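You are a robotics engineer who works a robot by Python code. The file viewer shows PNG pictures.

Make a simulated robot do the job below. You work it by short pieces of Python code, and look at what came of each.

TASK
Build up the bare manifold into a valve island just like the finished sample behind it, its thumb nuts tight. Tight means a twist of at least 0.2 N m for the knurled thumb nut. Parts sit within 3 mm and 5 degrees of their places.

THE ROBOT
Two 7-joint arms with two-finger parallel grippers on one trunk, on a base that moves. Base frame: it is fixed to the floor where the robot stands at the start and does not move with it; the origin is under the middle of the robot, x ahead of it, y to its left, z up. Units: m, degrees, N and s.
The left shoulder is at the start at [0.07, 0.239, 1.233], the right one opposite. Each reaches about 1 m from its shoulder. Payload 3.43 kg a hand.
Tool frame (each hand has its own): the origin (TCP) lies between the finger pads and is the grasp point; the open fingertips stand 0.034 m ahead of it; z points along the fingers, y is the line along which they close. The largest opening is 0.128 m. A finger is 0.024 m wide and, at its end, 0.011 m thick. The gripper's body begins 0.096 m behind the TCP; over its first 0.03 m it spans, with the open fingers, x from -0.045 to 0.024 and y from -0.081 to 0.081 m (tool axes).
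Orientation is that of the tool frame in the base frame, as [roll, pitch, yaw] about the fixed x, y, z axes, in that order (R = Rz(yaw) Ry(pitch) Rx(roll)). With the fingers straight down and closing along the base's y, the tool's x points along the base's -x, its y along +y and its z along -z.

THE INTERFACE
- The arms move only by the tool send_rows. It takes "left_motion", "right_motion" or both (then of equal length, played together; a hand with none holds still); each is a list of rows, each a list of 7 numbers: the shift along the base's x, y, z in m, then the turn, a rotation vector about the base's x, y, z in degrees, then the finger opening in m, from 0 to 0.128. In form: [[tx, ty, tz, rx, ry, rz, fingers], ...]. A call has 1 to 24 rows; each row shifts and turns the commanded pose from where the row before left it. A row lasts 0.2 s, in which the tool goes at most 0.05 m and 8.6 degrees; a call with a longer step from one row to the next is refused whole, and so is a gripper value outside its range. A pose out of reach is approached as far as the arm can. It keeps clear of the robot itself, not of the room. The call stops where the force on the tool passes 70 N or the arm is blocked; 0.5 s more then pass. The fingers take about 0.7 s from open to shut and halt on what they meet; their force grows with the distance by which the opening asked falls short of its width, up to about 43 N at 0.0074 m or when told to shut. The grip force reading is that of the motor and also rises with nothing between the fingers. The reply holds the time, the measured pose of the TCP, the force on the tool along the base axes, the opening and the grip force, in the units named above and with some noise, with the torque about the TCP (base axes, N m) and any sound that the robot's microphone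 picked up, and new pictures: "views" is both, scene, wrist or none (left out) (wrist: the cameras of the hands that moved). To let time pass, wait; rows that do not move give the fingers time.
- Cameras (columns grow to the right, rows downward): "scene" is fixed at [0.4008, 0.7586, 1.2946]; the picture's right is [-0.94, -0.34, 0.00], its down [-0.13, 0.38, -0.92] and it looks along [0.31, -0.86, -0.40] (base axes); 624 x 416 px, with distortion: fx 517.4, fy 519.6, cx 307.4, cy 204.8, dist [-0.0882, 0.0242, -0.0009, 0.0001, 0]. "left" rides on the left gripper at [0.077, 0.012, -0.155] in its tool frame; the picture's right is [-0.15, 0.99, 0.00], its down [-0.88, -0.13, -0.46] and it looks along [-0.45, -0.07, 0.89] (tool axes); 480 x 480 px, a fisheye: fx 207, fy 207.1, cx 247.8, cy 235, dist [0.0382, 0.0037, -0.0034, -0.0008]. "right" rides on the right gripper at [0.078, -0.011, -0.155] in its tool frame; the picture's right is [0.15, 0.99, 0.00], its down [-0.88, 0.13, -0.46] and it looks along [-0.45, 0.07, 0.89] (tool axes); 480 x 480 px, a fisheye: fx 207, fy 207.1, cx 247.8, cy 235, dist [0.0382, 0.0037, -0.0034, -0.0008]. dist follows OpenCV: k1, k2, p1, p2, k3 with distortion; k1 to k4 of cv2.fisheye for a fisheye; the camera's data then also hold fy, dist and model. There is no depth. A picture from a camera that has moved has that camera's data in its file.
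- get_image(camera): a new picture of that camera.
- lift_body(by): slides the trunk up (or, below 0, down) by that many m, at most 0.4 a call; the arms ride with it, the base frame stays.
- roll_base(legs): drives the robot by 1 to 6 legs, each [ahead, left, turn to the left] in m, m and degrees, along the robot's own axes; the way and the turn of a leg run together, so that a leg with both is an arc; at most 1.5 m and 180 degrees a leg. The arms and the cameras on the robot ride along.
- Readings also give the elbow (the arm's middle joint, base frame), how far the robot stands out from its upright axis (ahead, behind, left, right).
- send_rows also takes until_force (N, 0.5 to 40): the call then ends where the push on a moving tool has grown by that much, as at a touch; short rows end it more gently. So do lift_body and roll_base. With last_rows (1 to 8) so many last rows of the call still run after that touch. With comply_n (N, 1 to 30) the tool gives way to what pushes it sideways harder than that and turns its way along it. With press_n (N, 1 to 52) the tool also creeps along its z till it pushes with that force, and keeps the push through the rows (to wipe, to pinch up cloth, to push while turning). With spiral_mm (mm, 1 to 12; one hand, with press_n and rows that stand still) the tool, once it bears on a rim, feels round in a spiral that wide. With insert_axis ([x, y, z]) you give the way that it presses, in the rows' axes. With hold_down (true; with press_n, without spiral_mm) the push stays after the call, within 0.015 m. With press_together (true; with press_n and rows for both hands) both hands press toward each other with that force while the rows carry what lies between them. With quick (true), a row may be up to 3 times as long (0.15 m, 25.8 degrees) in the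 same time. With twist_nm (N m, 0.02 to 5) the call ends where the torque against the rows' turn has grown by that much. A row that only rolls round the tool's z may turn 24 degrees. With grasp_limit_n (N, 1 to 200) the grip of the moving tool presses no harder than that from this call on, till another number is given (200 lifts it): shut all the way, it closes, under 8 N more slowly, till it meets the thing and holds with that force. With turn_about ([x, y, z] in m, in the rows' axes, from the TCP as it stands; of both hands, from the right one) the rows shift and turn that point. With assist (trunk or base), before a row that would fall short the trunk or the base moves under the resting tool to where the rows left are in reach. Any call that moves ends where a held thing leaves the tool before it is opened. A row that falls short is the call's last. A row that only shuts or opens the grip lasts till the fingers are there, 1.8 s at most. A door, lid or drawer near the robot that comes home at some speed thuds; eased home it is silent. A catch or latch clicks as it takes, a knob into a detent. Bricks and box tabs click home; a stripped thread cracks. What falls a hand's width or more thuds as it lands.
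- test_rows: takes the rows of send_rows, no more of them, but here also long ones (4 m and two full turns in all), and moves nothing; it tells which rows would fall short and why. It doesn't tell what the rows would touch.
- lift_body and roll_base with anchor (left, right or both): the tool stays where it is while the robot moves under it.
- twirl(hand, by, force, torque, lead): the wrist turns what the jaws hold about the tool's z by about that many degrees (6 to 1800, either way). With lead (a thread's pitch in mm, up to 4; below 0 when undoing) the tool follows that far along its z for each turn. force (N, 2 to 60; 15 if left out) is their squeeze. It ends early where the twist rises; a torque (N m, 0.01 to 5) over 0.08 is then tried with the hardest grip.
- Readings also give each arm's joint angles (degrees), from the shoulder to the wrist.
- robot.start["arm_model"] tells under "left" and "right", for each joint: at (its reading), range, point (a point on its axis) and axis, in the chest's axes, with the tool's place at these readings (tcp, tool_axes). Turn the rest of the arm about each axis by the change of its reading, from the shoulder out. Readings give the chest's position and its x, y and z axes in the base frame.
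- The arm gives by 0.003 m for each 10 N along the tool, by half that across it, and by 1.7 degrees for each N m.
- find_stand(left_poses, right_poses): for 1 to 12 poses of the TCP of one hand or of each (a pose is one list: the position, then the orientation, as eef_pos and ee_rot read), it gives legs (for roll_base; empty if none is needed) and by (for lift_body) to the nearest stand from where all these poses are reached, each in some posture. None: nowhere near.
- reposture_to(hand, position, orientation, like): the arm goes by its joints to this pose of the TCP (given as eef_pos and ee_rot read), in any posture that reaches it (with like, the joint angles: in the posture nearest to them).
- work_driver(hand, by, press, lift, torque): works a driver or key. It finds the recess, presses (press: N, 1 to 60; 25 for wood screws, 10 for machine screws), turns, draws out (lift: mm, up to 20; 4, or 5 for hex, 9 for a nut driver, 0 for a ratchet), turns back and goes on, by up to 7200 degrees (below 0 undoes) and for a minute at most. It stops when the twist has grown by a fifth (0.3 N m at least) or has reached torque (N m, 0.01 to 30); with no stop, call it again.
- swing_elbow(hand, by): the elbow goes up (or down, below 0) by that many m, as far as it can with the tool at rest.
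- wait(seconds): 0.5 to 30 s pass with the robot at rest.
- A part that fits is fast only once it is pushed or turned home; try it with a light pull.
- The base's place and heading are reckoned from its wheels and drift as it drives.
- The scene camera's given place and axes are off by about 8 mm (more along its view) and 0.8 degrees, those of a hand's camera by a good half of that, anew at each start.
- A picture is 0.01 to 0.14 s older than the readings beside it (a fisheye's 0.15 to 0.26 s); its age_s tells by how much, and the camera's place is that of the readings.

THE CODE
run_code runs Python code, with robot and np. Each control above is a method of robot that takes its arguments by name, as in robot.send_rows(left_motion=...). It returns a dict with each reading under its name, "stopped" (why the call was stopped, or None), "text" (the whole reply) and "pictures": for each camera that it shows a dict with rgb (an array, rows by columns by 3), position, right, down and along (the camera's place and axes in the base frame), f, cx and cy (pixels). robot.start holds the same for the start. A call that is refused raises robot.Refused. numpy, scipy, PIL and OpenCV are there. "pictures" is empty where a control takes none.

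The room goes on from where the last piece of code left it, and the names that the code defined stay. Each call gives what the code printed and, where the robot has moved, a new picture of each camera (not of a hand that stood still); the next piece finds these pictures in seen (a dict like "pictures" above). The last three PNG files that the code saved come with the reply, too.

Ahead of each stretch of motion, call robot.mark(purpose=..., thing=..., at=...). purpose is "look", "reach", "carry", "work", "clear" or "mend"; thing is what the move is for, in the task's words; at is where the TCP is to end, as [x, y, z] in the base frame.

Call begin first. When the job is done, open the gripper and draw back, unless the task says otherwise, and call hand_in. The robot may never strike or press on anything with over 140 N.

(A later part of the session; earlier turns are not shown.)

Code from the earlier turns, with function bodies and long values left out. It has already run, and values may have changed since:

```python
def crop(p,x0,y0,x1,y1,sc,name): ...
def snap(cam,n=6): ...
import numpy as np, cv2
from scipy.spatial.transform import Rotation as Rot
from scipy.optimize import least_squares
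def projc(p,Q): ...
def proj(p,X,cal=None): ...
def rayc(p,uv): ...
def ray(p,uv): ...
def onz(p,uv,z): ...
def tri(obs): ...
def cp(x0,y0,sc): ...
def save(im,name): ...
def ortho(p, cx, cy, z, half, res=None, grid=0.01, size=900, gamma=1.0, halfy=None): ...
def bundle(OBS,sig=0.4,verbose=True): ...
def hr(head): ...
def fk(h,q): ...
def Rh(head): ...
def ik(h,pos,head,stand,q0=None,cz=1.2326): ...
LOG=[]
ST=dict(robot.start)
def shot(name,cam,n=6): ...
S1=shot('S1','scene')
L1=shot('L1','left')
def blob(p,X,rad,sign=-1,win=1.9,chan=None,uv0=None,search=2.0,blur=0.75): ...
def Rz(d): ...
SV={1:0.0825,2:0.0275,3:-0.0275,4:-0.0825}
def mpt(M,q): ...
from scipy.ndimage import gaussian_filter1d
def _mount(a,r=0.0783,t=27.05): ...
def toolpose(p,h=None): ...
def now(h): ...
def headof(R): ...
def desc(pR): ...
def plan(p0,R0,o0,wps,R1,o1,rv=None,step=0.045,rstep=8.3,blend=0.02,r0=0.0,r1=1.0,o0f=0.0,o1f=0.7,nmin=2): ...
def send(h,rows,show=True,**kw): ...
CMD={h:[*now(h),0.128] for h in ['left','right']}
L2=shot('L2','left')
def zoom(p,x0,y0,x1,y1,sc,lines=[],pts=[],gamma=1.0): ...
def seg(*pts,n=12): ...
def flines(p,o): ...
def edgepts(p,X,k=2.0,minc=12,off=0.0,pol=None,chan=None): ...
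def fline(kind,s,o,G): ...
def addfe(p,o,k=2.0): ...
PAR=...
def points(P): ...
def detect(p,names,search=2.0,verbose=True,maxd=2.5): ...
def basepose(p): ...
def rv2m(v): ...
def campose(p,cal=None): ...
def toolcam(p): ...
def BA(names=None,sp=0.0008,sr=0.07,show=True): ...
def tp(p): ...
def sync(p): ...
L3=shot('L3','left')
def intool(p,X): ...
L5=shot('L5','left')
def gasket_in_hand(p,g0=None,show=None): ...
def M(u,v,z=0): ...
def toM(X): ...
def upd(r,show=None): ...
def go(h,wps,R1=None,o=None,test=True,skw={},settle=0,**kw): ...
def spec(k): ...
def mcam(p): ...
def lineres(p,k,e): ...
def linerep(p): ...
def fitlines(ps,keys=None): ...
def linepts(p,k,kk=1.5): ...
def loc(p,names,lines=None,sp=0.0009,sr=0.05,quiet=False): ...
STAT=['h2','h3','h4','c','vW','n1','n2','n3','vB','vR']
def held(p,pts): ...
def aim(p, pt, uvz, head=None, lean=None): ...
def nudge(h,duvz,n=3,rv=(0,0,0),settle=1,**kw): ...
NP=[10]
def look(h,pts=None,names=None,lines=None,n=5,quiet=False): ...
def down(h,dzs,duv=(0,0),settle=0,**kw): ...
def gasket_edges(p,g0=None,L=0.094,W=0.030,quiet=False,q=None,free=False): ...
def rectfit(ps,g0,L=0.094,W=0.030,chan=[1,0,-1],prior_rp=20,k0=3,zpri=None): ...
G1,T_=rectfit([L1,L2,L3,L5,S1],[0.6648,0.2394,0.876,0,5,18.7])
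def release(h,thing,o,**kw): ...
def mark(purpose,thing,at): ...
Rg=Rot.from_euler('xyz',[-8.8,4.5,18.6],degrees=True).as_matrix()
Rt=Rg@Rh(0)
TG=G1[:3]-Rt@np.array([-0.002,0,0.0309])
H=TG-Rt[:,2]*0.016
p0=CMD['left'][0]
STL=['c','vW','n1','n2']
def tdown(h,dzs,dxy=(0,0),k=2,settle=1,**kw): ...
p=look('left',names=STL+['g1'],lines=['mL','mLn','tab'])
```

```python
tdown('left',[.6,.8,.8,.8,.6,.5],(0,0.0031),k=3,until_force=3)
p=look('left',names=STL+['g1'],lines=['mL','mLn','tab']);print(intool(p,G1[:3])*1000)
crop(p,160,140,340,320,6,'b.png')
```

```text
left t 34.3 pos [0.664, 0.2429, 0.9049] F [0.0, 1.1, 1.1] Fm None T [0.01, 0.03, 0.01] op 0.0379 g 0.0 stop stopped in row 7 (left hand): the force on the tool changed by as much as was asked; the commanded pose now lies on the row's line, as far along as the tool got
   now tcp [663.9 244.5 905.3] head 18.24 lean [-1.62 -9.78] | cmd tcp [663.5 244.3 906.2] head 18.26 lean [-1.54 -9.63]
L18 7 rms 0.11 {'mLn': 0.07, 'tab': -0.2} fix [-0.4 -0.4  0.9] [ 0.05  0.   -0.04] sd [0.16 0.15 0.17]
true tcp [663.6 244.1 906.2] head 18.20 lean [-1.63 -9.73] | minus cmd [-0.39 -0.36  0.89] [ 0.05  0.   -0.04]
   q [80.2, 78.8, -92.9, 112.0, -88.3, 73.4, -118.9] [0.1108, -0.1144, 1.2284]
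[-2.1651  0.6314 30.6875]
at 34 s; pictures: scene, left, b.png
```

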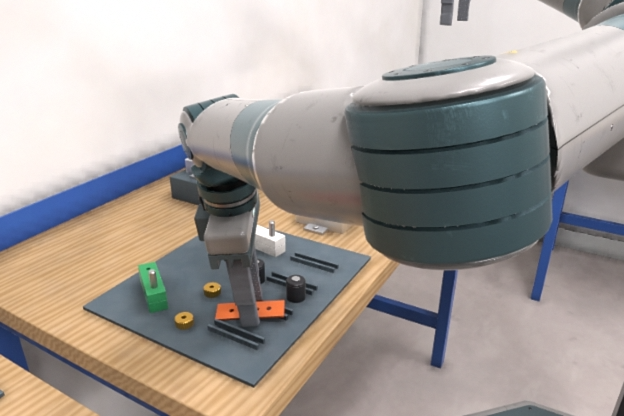

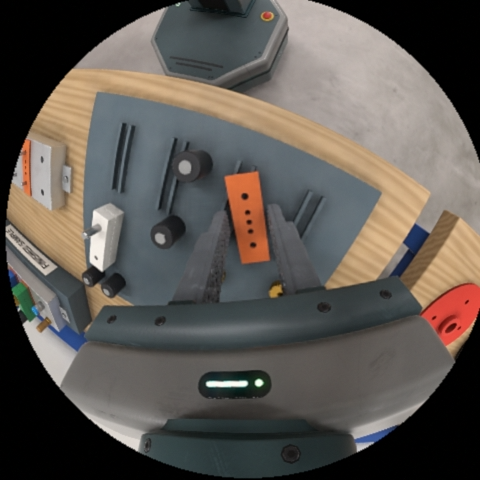

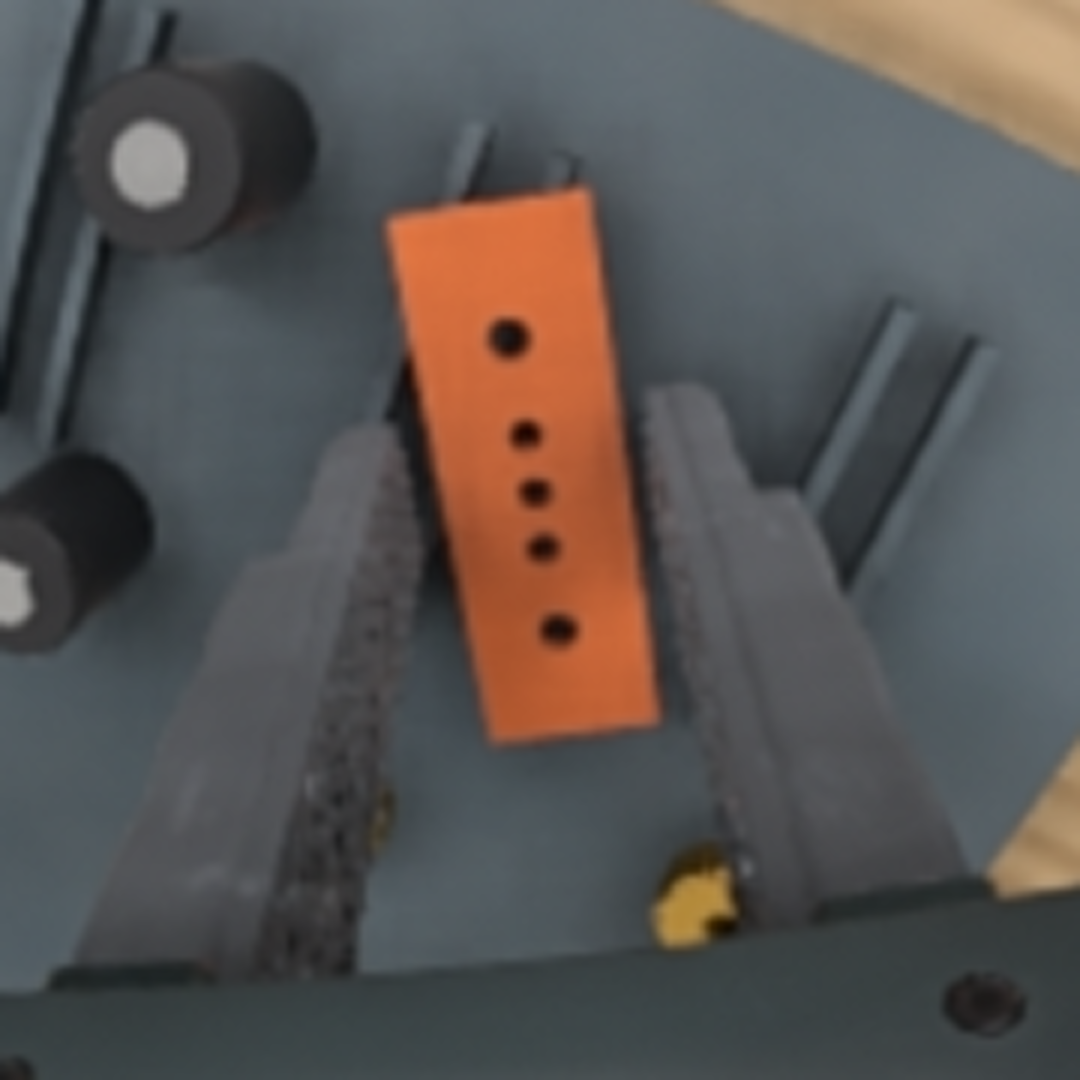

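```python
import re
def plan(p0,R0,o0,wps,R1,o1,rv=None,step=0.045,rstep=8.4,blend=0.02,r0=0.0,r1=1.0,o0f=0.0,nmin=2,up=(.3,.65),dn=(.65,.38,.2,.1,.05,.025)):
    pts=np.array([p0]+list(wps),float);sg=np.linalg.norm(np.diff(pts,axis=0),axis=1)+1e-9;s=np.r_[0,np.cumsum(sg)];L=s[-1]
    ss=np.linspace(0,L,801);Pp=np.stack([np.interp(ss,s,pts[:,i]) for i in range(3)],1)
    if len(pts)>2 and blend:
        E=np.r_[2*Pp[0]-Pp[:0:-1],Pp,2*Pp[-1]-Pp[-2::-1]];Pp=gaussian_filter1d(E,blend/2/L*800,axis=0)[800:1601]
    if rv is None: rv=np.degrees(Rot.from_matrix(R1@R0.T).as_rotvec())
    rv=np.array(rv,float);fr=np.clip((ss/L-r0)/(r1-r0),0,1);ang=np.linalg.norm(rv)
    dt=np.maximum(np.linalg.norm(np.diff(Pp,axis=0),axis=1)/step,np.diff(fr)*ang/rstep)+1e-9;T=np.r_[0,np.cumsum(dt)]
    w=np.r_[up,np.ones(max(0,int(np.ceil(T[-1]-sum(up)-sum(dn))))),dn];n=len(w)
    tt=np.r_[0,np.cumsum(w)]/w.sum()*T[-1]
    Q=np.stack([np.interp(tt,T,Pp[:,i]) for i in range(3)],1);F=np.interp(tt,T,fr);S=np.interp(tt,T,ss/L)
    return [list(Q[i+1]-Q[i])+list(rv*(F[i+1]-F[i]))+[o1 if S[i]>=o0f-1e-9 else o0] for i in range(n)]
def send(h,rows,show=True,**kw):
    rows=[[float(x) for x in r] for r in rows]
    for i in range(0,len(rows),24):
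        part=rows[i:i+24]
        r=upd(robot.send_rows(**{h+'_motion':part},**kw),h if show else None)
        if r['stopped']:
            m=re.search(r'row (\d+)',r['stopped']);part=part[:int(m.group(1))] if m else part
        for w in part:
            CMD[h][0]=CMD[h][0]+np.array(w[:3]);CMD[h][1]=Rot.from_rotvec(w[3:6],degrees=True).as_matrix()@CMD[h][1];CMD[h][2]=w[6]
        if r['stopped']: break
    return r
def sync(p,mode='all'):
    h=p['cam'];a=tp(p);d=a[0]-CMD[h][0]
    print('true',desc(a),'| uvz',np.round(toM(a[0])*1000,2),'| minus cmd uvz',np.round(d@Rz(PAR['MAN'][3])*1000,2),np.round(np.degrees(Rot.from_matrix(a[1]@CMD[h][1].T).as_rotvec()),2))
    if mode=='all': CMD[h][0],CMD[h][1]=a
    if mode=='pos': CMD[h][0]=a[0]
    if mode=='z': CMD[h][0]=np.r_[CMD[h][0][:2],a[0][2]]
def look(h,pts=None,names=None,lines=None,n=5,quiet=False,mode=None):
    NP[0]+=1;p=shot(h[0].upper()+str(NP[0]),h,n);loc(p,STAT if names is None else names,lines,quiet=quiet)
    if pts is not None: print('held',np.round(held(p,pts)*1000,2).tolist())
    sync(p,mode);return p
def grip(h,f): return send(h,[[0,0,0,0,0,0,0.0]],grasp_limit_n=f)
grip('left',25)
p=look('left',names=STL,lines=['mL','mLn','tab'],mode='all')
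GI=gasket_in_hand(p,[-.002,0,.0305,0,0]);gasket_edges(p,[-.002,0,.0306,0,0,0],free=True)
crop(p,160,140,340,320,6,'b.png')
```

```text
left t 35.1 pos [0.6642, 0.2429, 0.9049] F [0.0, -0.2, -0.7] Fm [0.01, 0.36, 0.42] T [-0.03, 0.02, -0.01] op 0.0289 g 24.2 stop None
L19 3 rms 0.07 {'mLn': 0.06, 'tab': -0.11} fix [-0.3 -0.6  0.7] [0.01 0.01 0.01] sd [0.17 0.16 0.21]
true tcp [663.8 243.9 906.1] head 18.25 lean [-1.71 -9.81] | uvz [-50.83 456.07  15.77] | minus cmd uvz [ 0.23 -0.18 -0.14] [-0.08  0.09  0.06]
gasket in hand [-1.28 -0.15 30.65] [-0.52  0.55] w [1.   1.   0.02 1.   1.  ] res [ 0.05 -0.01 -0.07  0.03 -0.    0.   -0.03 -0.1   0.05  0.08] rad [np.float64(3.16), np.float64(2.4), np.float64(2.4), np.float64(2.55), np.float64(3.08)]
gasket [-1.38 -0.1  30.6 ] rpy [-0.05  0.17 -0.64] [94.97 30.31] [20, 20, 20, 20, 20, 20]
at 35 s; pictures: scene, left, b.png
```

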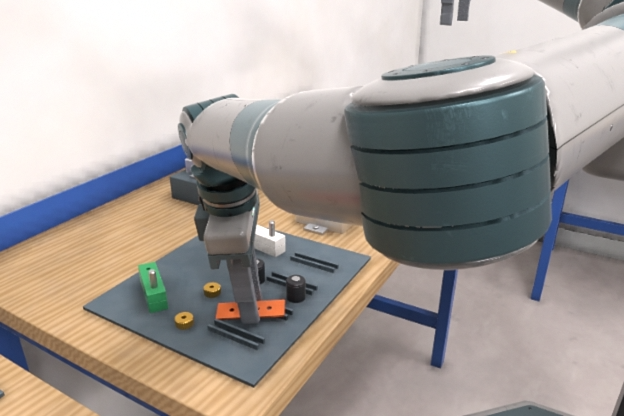

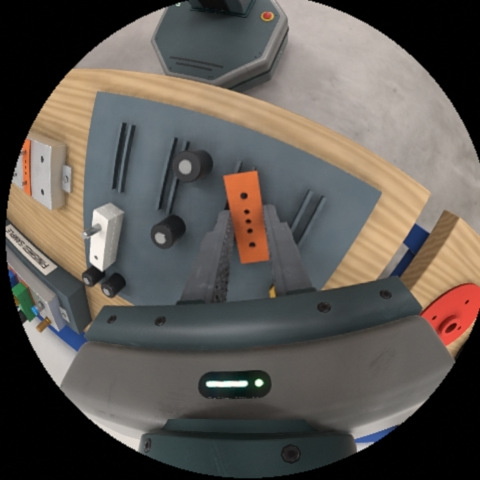

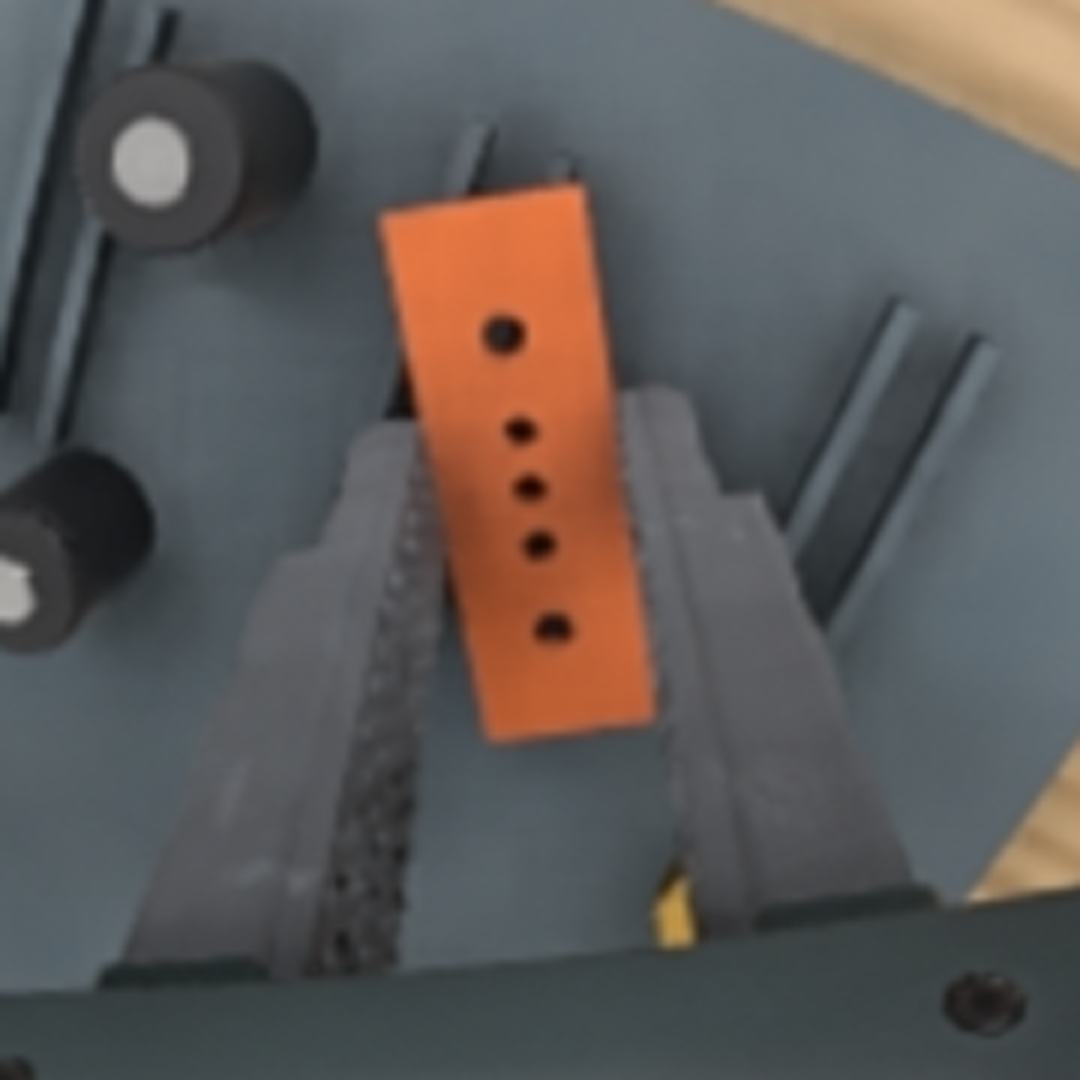

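```python
HD=PAR['MAN'][3]
CMD['left'][0]=CMD['left'][0]+[0.0006,0.0007,0]
GP=np.array([[0.0247,-0.0002,0.0305],[-0.0273,0.0,0.0305]])
T,R1_=aim(p,GP[0],[-0.026,SV[2],0.053],head=HD-0.3);p0=CMD['left'][0]
mark('carry','gasket',T-[0,0,0.05])
go('left',[[p0[0],p0[1],0.99],[T[0],T[1],1.005],T],R1_,blend=0.025,r0=0.08,r1=0.8,settle=1)
STAT=['h3','h4','c','vW','n1','n2','n3','vB','vR']
p=look('left',GP);GI=gasket_in_hand(p,GI[0]);print(held(p,GI[1][[0,4]])*1000);g,GE=gasket_edges(p,[-.0013,0,.0306,0,0,0],free=True);print(held(p,GE)*1000)
crop(p,200,160,290,270,9,'b.png')
```

```text
left t 38.5 pos [0.6338, -0.1867, 0.9851] F [0.2, -0.7, -0.5] Fm None T [0.02, -0.02, -0.03] op 0.0067 g 0.1 stop stopped in row 15 (left hand): the held thing left the tool; the commanded pose is now the measured one
L20 13 rms 0.08 {'far': -0.05, 'near': 0.1, 'left': 0.01, 'right': 0.07, 'mL': 0.02, 'mR': 0.09, 'mLn': 0.06, 'mRn': 0.08, 'tab': 0.13} fix [ 0.8 -0.7 -0.4] [ 0.09  0.04 -0.05] sd [0.17 0.13 0.1 ]
held [[-27.52, 26.24, 65.96], [24.48, 26.35, 65.99]]
true tcp [ 632.8 -187.4  986.8] head -10.58 lean [0.06 0.12] | uvz [-2.84 26.33 96.48] | minus cmd uvz [-1.53 -1.39  5.45] [ 0.12 -0.06  0.2 ]
gasket in hand [-1.97  7.14 30.51] [-9.46  0.01] w [0.02 0.02 0.02 0.02 0.02] res [-0.03  0.01 -0.02 -0.07  0.03  0.01  0.08  0.02 -0.06  0.04] rad [np.float64(2.98), np.float64(2.4), np.float64(2.53), np.float64(2.52), np.float64(3.57)]
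[[-26.4969  29.3058  65.97  ]
 [ 24.8113  37.7598  66.0082]]
gasket [104.83 -16.07  30.6 ] rpy [ 0.   59.27 -5.73] [94. 30.] [0, 20, 0, 20, 0, 0]
[[-120.917     9.1494   88.1172]
 [ -94.4448   11.8581   43.4418]]
at 39 s; pictures: scene, left, b.png
```

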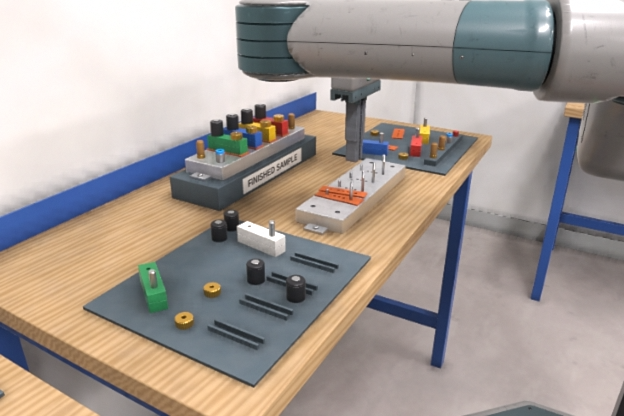

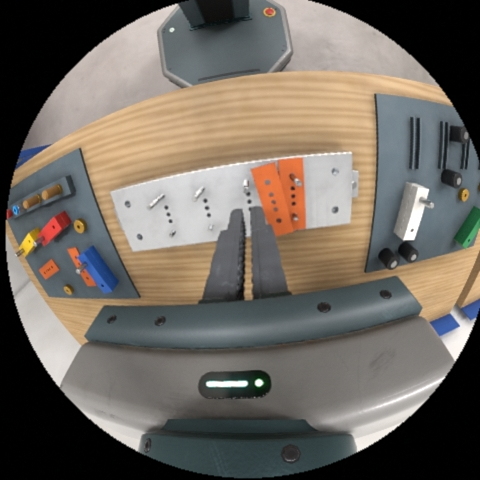

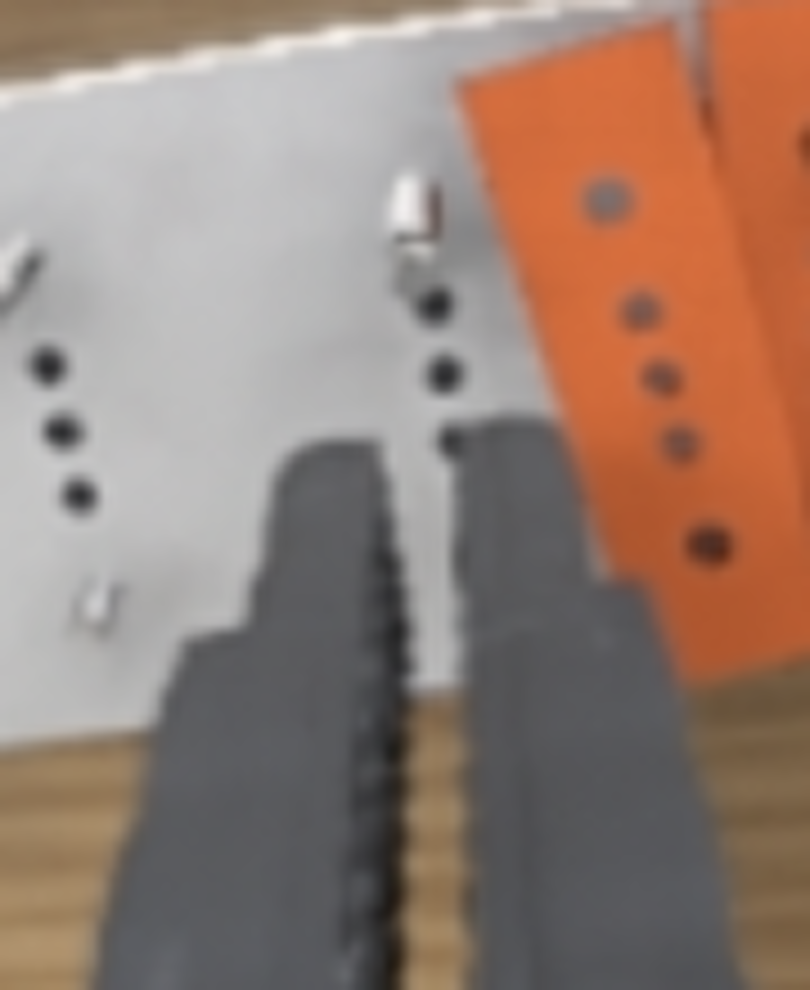

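```python
L20=p;S3=shot('S3','scene')
save(np.hstack([ortho(mcam(q),0,0.06,0.003,0.065,halfy=0.055,size=800,grid=0.01) for q in (L20,S3)]),'a.png')
crop(S3,305,165,385,215,15,'b.png')
crop(L20,235,150,320,245,11,'c.png')
print(LOG[-1]['text'])
```

```text
t: 38.5
left_eef_pos: [0.6338, -0.1867, 0.9851]
left_ee_rot: [179.8, 0.0, 169.4]
left_wrist_force: [0.2, -0.7, -0.5]
left_ft_torque: [0.02, -0.02, -0.03]
left_opening: 0.0067
left_grasp_force: 0.1
left_joint angles: [89.9, 21.1, -90.3, 109.3, -90.4, 89.9, -91.7]
left_elbow: [0.65, 0.1525, 1.2261]
right_eef_pos: [0.4843, -0.4788, 1.2316]
right_ee_rot: [179.8, -0.1, 169.3]
right_wrist_force: [-0.2, 0.2, 0.4]
right_ft_torque: [-0.02, 0.01, 0.01]
right_opening: 0.1279
right_grasp_force: 0.0
right_joint angles: [104.4, 53.8, -64.6, 121.6, -61.1, 115.5, -103.5]
right_elbow: [0.3279, -0.7368, 1.3105]
left joints allow a turn about the tool's z of: [80.0, -260.0]
trunk travel left (down, up): [-0.708, 0.232]
robot x, y, heading: [0.105, -0.1142, -10.6]
stands out: [0.578, 0.299, 0.422, 0.648]
chest position: [0.1133, -0.1166, 1.2273]
chest axes: [[0.9825, -0.1864, -0.0041], [0.1864, 0.9825, 0.001], [0.0038, -0.0017, 1.0]]
stopped in row 15 (left hand): the held thing left the tool; the commanded pose is now the measured one
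at 39 s; pictures: a.png, b.png, c.png
```

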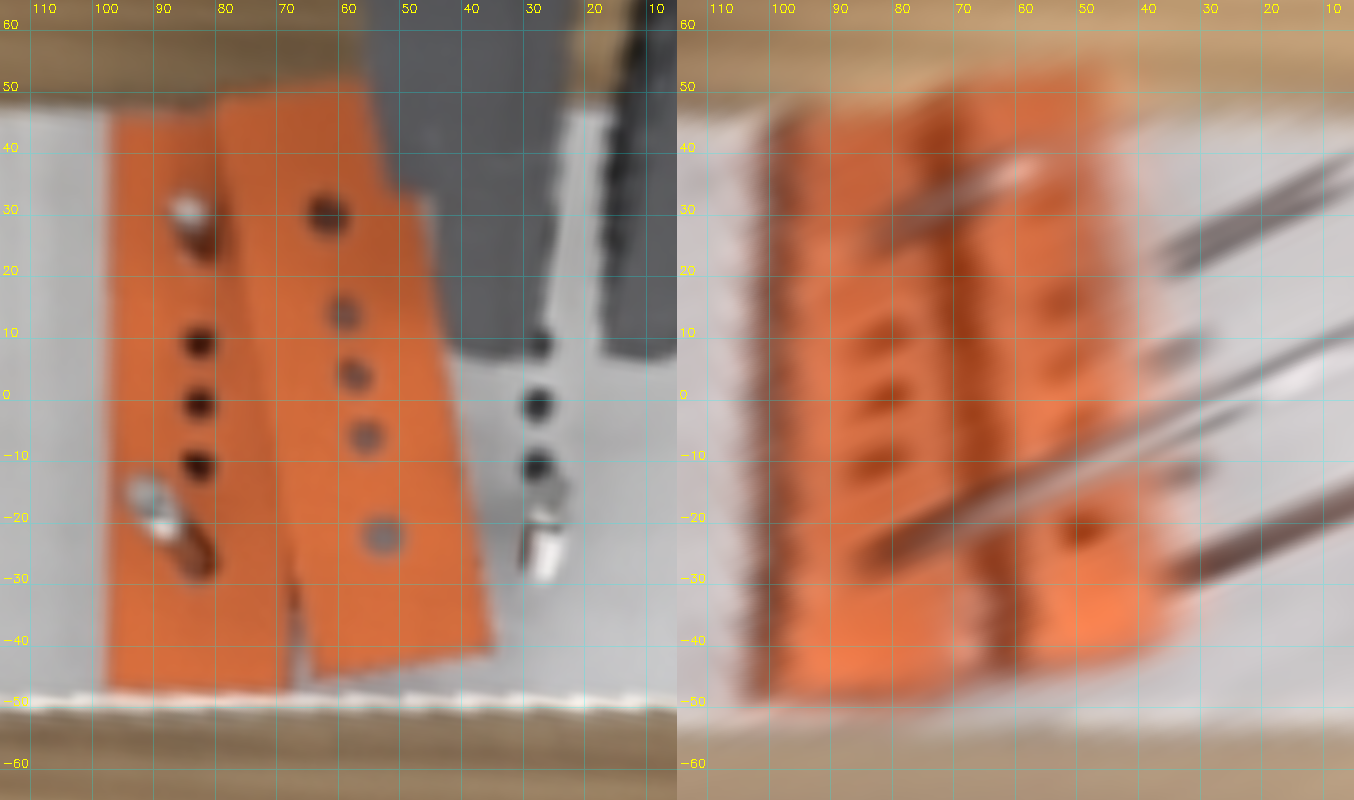

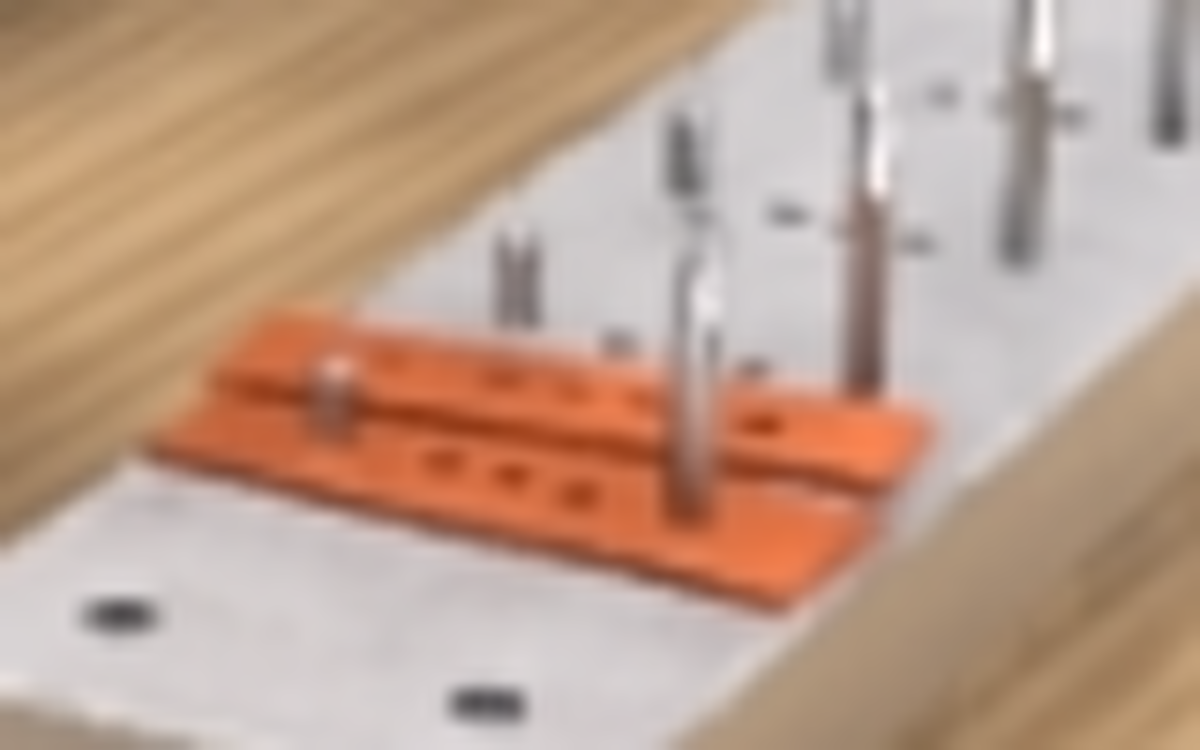

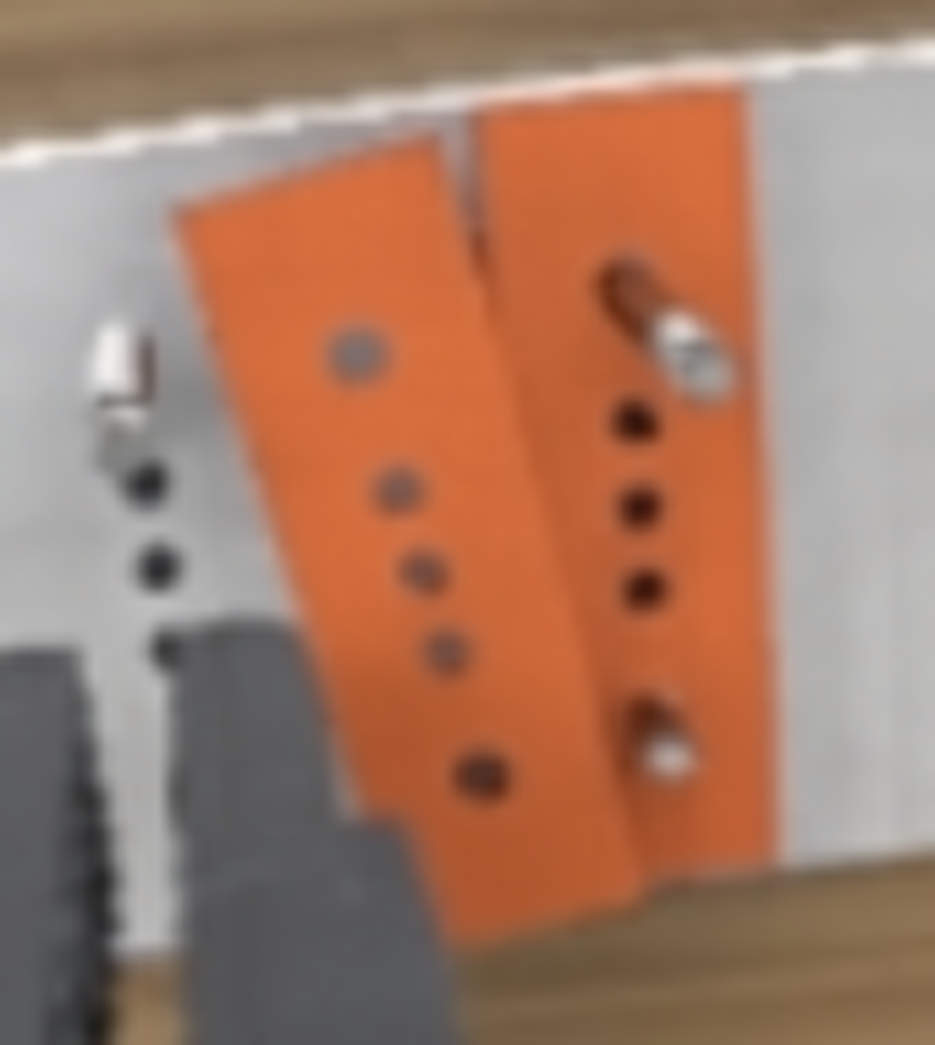

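```python
q=mcam(L20);Hs=[]
for j,(u,v) in enumerate([(-.022,.0527),(-.006,.0555),(.004,.0572),(.014,.059),(.030,.0617)]):
    z=0.003+0.003*(v-.035)/.0327;b=blob(q,[u,v,z],**spec('g_%d'%j));Hs.append(onz(q,b['uv'],z))
Hs=np.array(Hs);print(Hs*1000);gc=M(*Hs.mean(0));gy=np.degrees(np.arctan2(*(Hs[4]-Hs[0])[[1,0]]));print(gy)
CMD['left']=[*tp(L20),0.035]
CMD['left'][0]=0.5*(CMD['left'][0]+np.array(ST['left_eef_pos']))
Rt=Rz(HD)@Rot.from_euler('x',4.4,degrees=True).as_matrix()@Rh(gy)
TG=gc-Rt@np.array([-0.001,0,0.0309]);mark('mend','gasket',TG)
go('left',[TG-Rt[:,2]*0.045,TG-Rt[:,2]*0.015],Rt,0.035,step=0.018,r1=0.6,dn=(.6,.35,.2,.1),settle=1,skw=dict(grasp_limit_n=12))
p=look('left');print(intool(p,gc)*1000)
crop(p,160,140,340,320,6,'b.png')
```

```text
[[-22.7179  52.547    4.6239]
 [ -6.8972  55.3509   4.8807]
 [  3.1176  57.0753   5.0367]
 [ 12.9134  58.6469   5.2018]
 [ 28.6536  61.3771   5.4495]]
9.753153494193871
left t 41.2 pos [0.6431, -0.1609, 0.9387] F [-0.3, 0.6, 0.3] Fm None T [0.0, 0.01, -0.04] op 0.0349 g 0.0 stop None
L21 9 rms 0.08 {'far': 0.05, 'near': 0.26, 'left': -0.01, 'right': -0.08, 'mL': -0.1, 'mR': 0.06, 'mLn': -0.04, 'tab': -0.0} fix [ 0.5 -1.8  0.3] [-0.02 -0.01  0.01] sd [0.16 0.12 0.1 ]
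true tcp [ 642.2 -162.1  941.5] head -0.71 lean [0.83 4.42] | uvz [ 1.84 52.95 51.23] | minus cmd uvz [-0.19 -0.36  0.44] [ 0.1  -0.03  0.05]
[-1.222   0.204  46.3623]
at 41 s; pictures: scene, left, b.png
```

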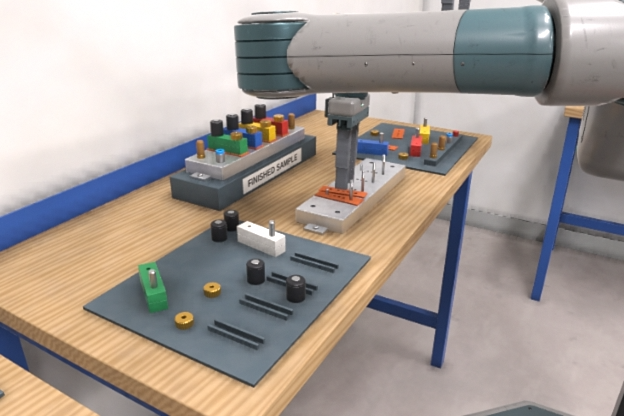

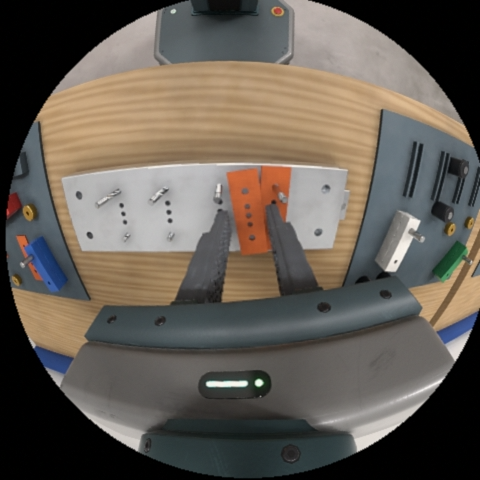

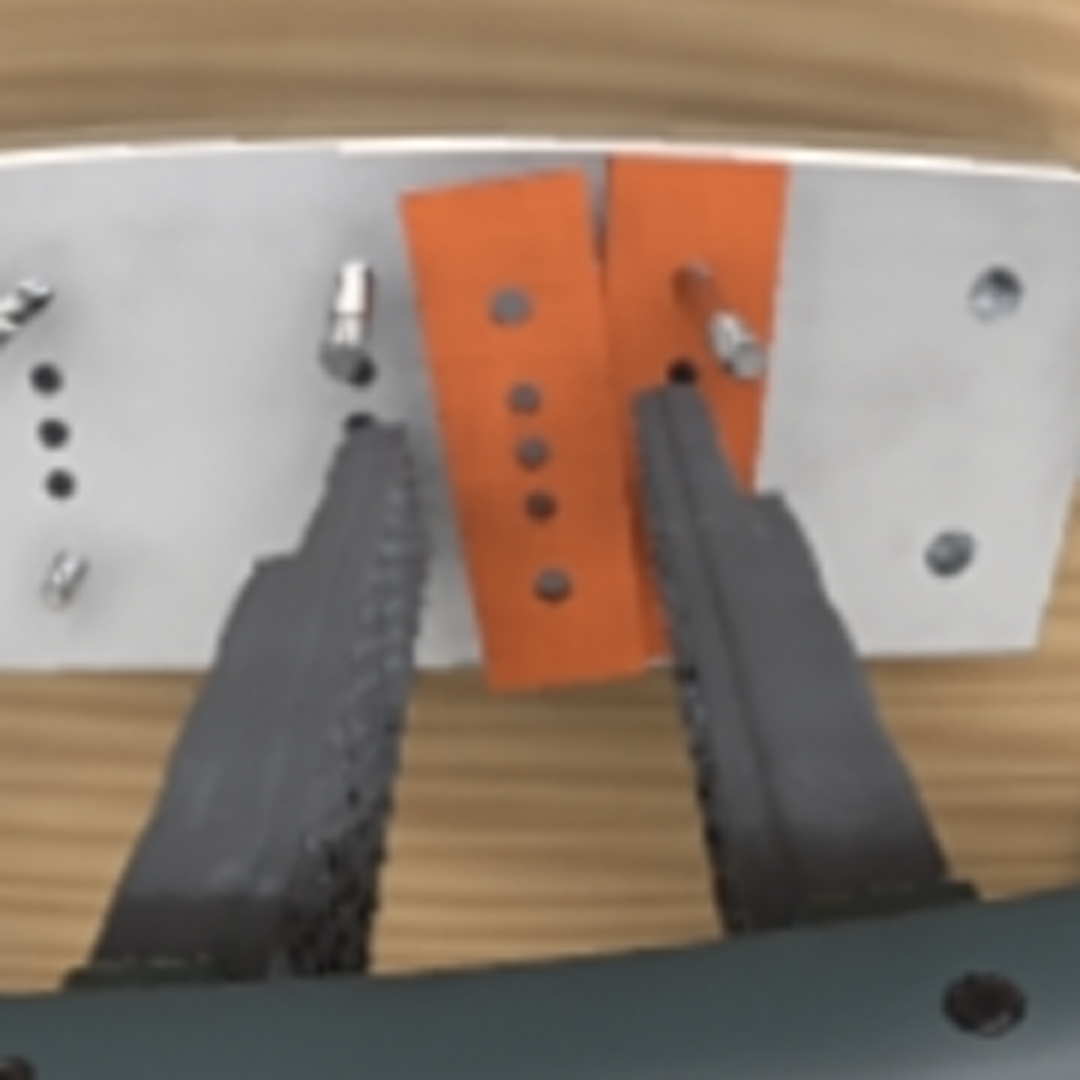

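```python
tdown('left',[2,3,3,3,2,1.2,.8,.6,.4],until_force=6)
p=look('left');print(intool(p,gc)*1000)
crop(p,160,140,340,320,6,'b.png')
```

```text
left t 43.3 pos [0.6414, -0.159, 0.927] F [0.0, 0.9, -0.1] Fm None T [-0.01, 0.03, 0.02] op 0.0349 g 0.1 stop None
L22 9 rms 0.08 {'far': -0.01, 'near': 0.29, 'left': -0.08, 'right': -0.09, 'mL': -0.04, 'mR': 0.06, 'mLn': -0.03, 'tab': 0.03} fix [ 0.6  0.6 -0.1] [0.   0.01 0.  ] sd [0.14 0.12 0.09]
true tcp [ 641.4 -159.9  927.1] head -0.70 lean [0.84 4.39] | uvz [ 0.63 54.97 36.75] | minus cmd uvz [-1.4   0.44  1.92] [ 0.07 -0.05  0.06]
[-2.2566 -0.8535 31.7771]
at 43 s; pictures: scene, left, b.png
```

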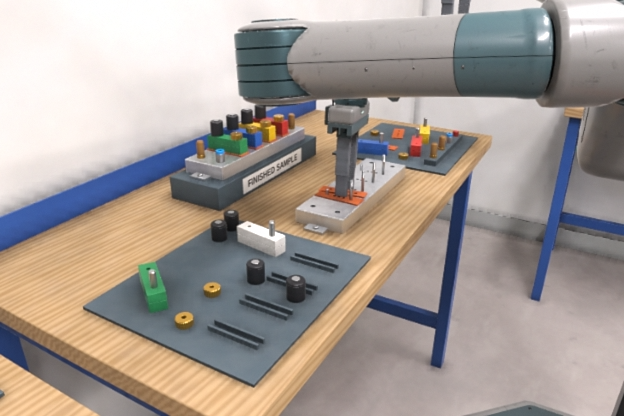

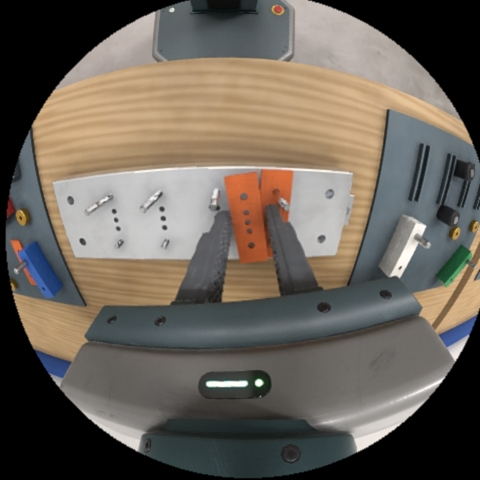

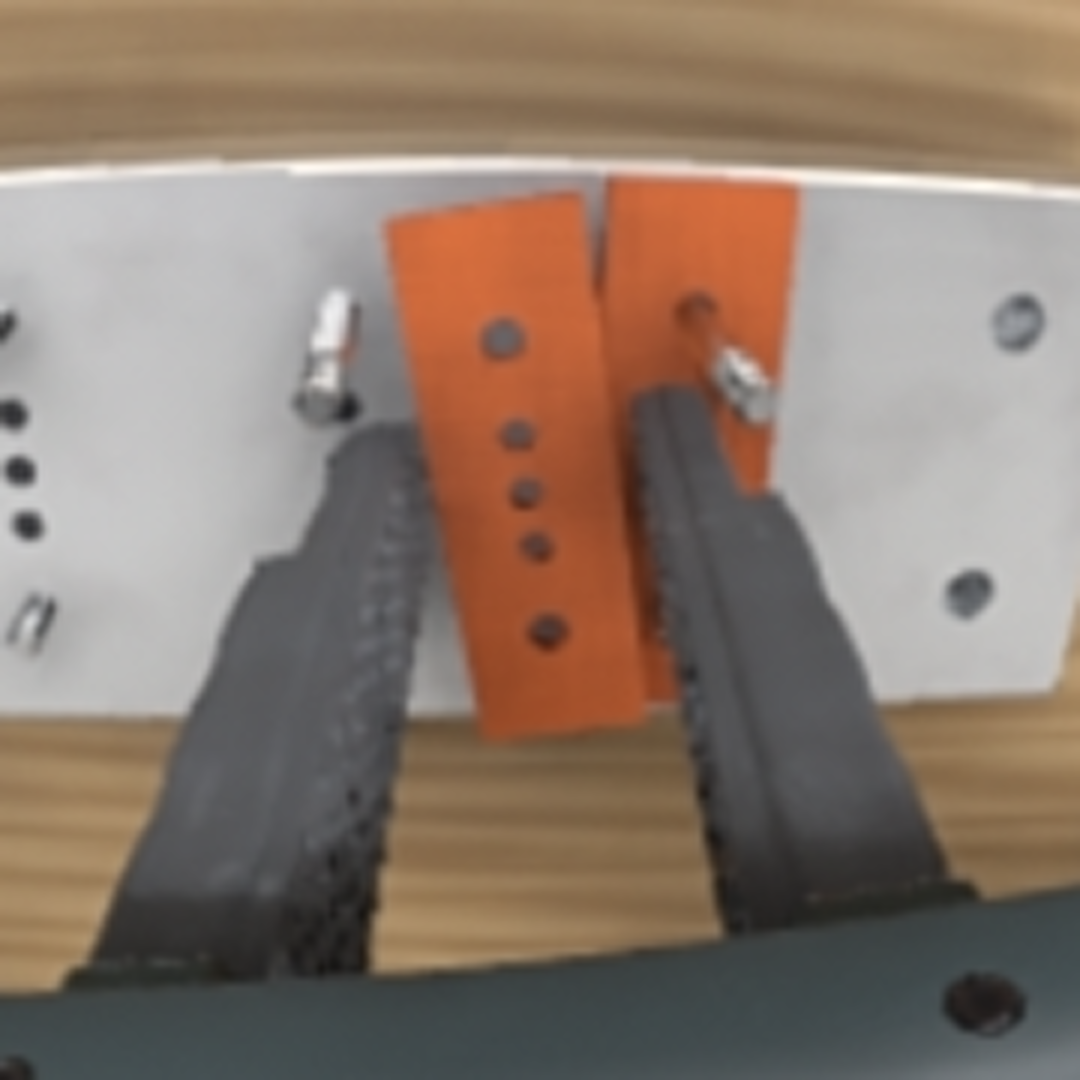

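```python
tdown('left',[.6,.6,.5,.3],(0,-0.0006),settle=2)
p=look('left');print(intool(p,gc)*1000)
```

```text
left t 44.6 pos [0.6414, -0.159, 0.9267] F [-0.1, 2.5, 7.3] Fm [0.53, 2.7, 6.61] T [-0.12, 0.07, 0.0] op 0.0345 g 0.0 stop None
L23 10 rms 0.08 {'far': 0.06, 'near': 0.31, 'left': -0.09, 'right': -0.14, 'mL': -0.13, 'mR': 0.02, 'mLn': -0.11, 'tab': -0.06} fix [0.1 0.3 0.2] [-0.03 -0.02 -0.02] sd [0.14 0.11 0.09]
true tcp [ 641.5 -159.5  926.4] head -0.70 lean [0.84 4.26] | uvz [ 0.63 55.37 36.06] | minus cmd uvz [-1.5   1.27  3.26] [-0.07 -0.05  0.06]
[-2.1973 -1.116  31.056 ]
at 45 s; pictures: scene
```

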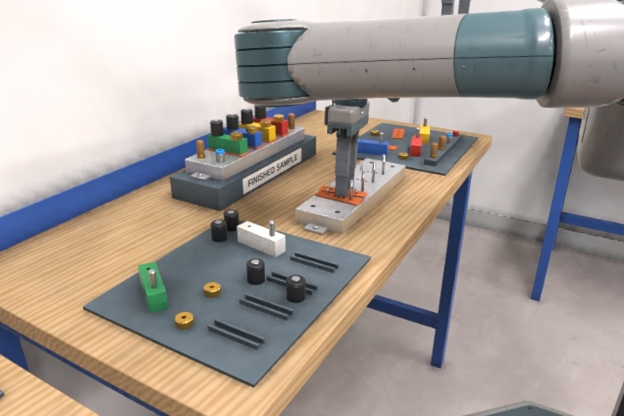

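```python
grip('left',13)
p=look('left');GI=gasket_in_hand(p,[-.002,0,.031,0,0]);print(held(p,GI[1][[0,4]])*1000)
crop(p,160,140,340,320,6,'b.png')
```

```text
left t 45.4 pos [0.6416, -0.1598, 0.9264] F [-1.0, -0.8, 7.1] Fm [0.26, 0.64, 6.69] T [-0.03, 0.02, -0.01] op 0.0296 g 10.8 stop None
L24 8 rms 0.06 {'far': 0.05, 'near': 0.28, 'left': -0.02, 'right': -0.16, 'mL': -0.07, 'mR': 0.02, 'mLn': -0.1, 'tab': -0.05} fix [ 0.5 -0.6  0.7] [-0.04 -0.02 -0.12] sd [0.14 0.12 0.09]
true tcp [ 641.4 -160.4  926.1] head -0.71 lean [0.78 4.11] | uvz [ 0.67 54.46 35.83] | minus cmd uvz [-1.46  0.36  3.04] [-0.22  0.02  0.04]
gasket in hand [-2.24 -0.04 30.97] [0.14 0.25] w [1. 1. 1. 1. 1.] res [ 0.06 -0.14 -0.09 -0.01 -0.04  0.04  0.03  0.29  0.04 -0.17] rad [np.float64(3.28), np.float64(2.58), np.float64(2.65), np.float64(2.65), np.float64(3.29)]
[[-22.7364  52.7051   4.7559]
 [ 28.5263  61.4209   5.1779]]
at 45 s; pictures: scene, left, b.png
```

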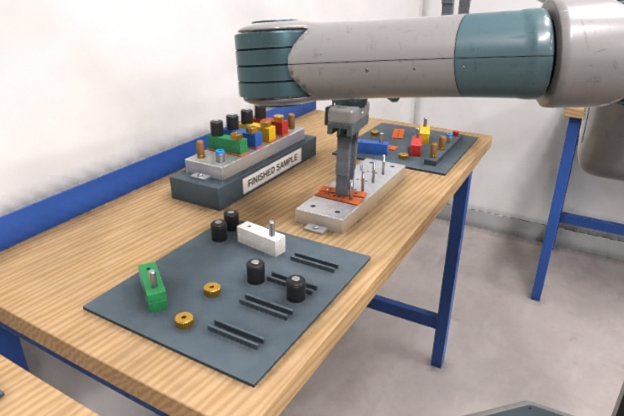

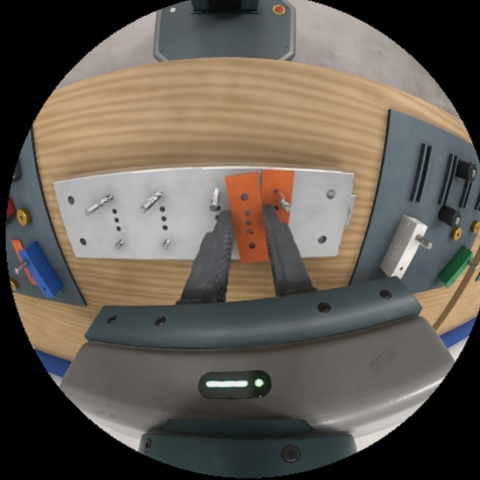

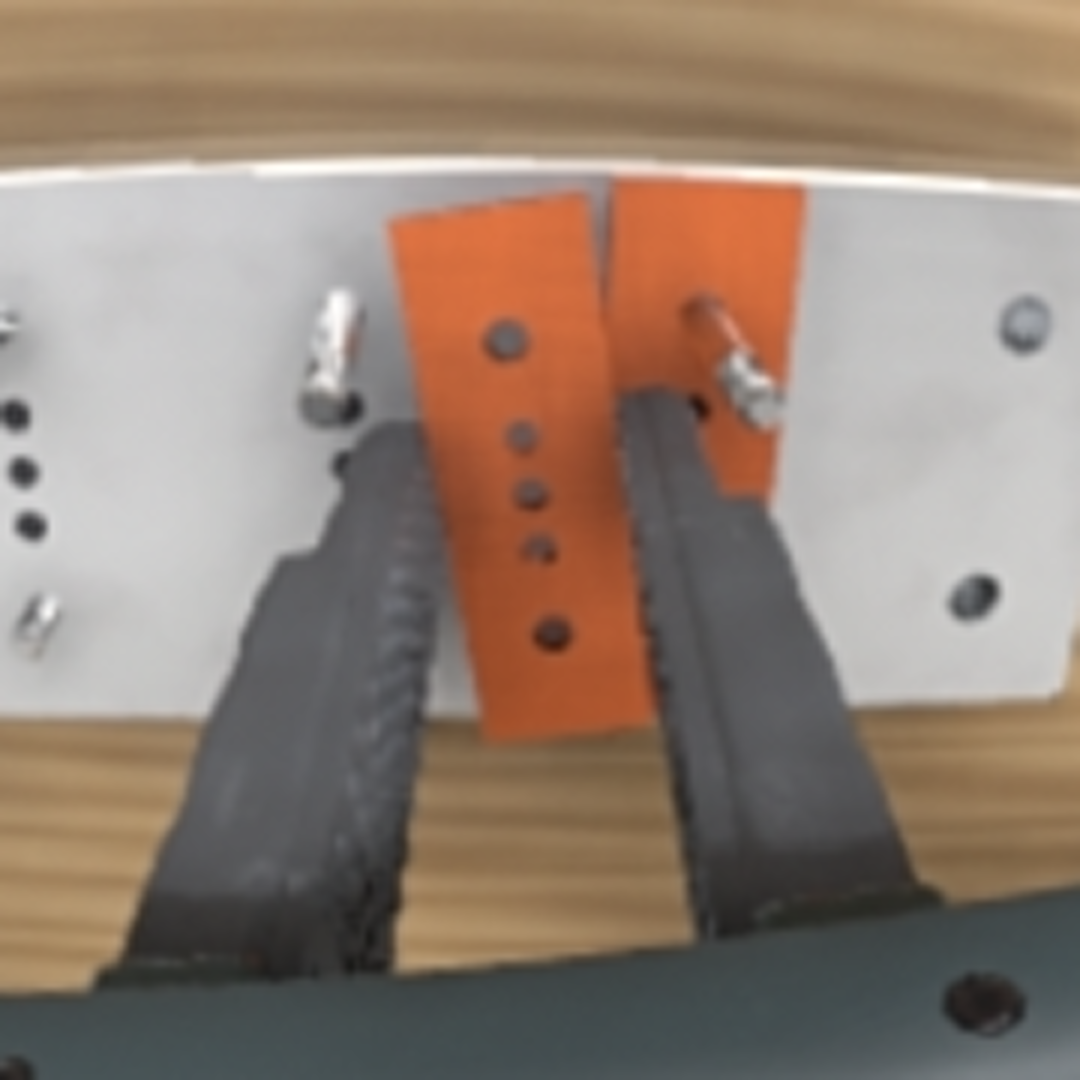

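```python
def bump(h,duvz): CMD[h][0]=CMD[h][0]+Rz(PAR['MAN'][3])@np.array(duvz,float)/1000
bump('left',[-1.0,0.4,1.2])
GP=np.array([[0.02376,-0.0,0.0309],[-0.02824,0.0,0.0309]])
T,R1_=aim(p,GP[0],[-0.026,SV[2],0.051]);p0=CMD['left'][0]
mark('mend','gasket',T-[0,0,0.048])
go('left',[[p0[0],p0[1],0.988],[T[0],T[1],0.988],T],R1_,step=0.016,blend=0.012,r0=0.35,r1=0.8,up=(.25,.6),dn=(.6,.35,.2,.1,.06),settle=1)
p=look('left',GP);GI=gasket_in_hand(p,GI[0]);print(held(p,GI[1][[0,4]])*1000);g,GE=gasket_edges(p,[-.0022,0,.0306,0,0,0],free=True)
crop(p,200,160,290,270,9,'b.png')
```

```text
left t 48.2 pos [0.6343, -0.1856, 0.9716] F [0.6, 0.1, -0.5] Fm None T [-0.01, -0.05, -0.02] op 0.0295 g 11.0 stop None
L25 11 rms 0.11 {'far': -0.03, 'near': 0.16, 'left': -0.09, 'right': 0.05, 'mL': -0.03, 'mR': 0.08, 'mLn': 0.02, 'mRn': 0.04, 'tab': 0.11} fix [-0.3  0.2 -0.6] [ 0.01  0.02 -0.  ] sd [0.17 0.14 0.1 ]
held [[-26.05, 27.64, 50.99], [25.95, 27.74, 50.91]]
true tcp [ 633.6 -186.2  972.2] head -10.37 lean [-0.06  0.15] | uvz [-2.24 27.61 81.86] | minus cmd uvz [-0.    0.11 -0.04] [0.15 0.06 0.11]
gasket in hand [-2.07 -0.12 30.75] [0.11 0.33] w [1.   1.   1.   1.   0.02] res [-0.01 -0.07  0.08  0.01 -0.14  0.09  0.07 -0.03  0.01 -0.01] rad [np.float64(3.16), np.float64(2.48), np.float64(2.6), np.float64(2.7), np.float64(3.34)]
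[[-26.2213  27.5725  51.2909]
 [ 25.7773  27.568   50.9135]]
gasket [-1.84  0.16 30.6 ] rpy [-0.03 -1.47 -0.3 ] [93.09 29.82] [2, 20, 20, 20, 11, 20]
at 48 s; pictures: scene, left, b.png
```

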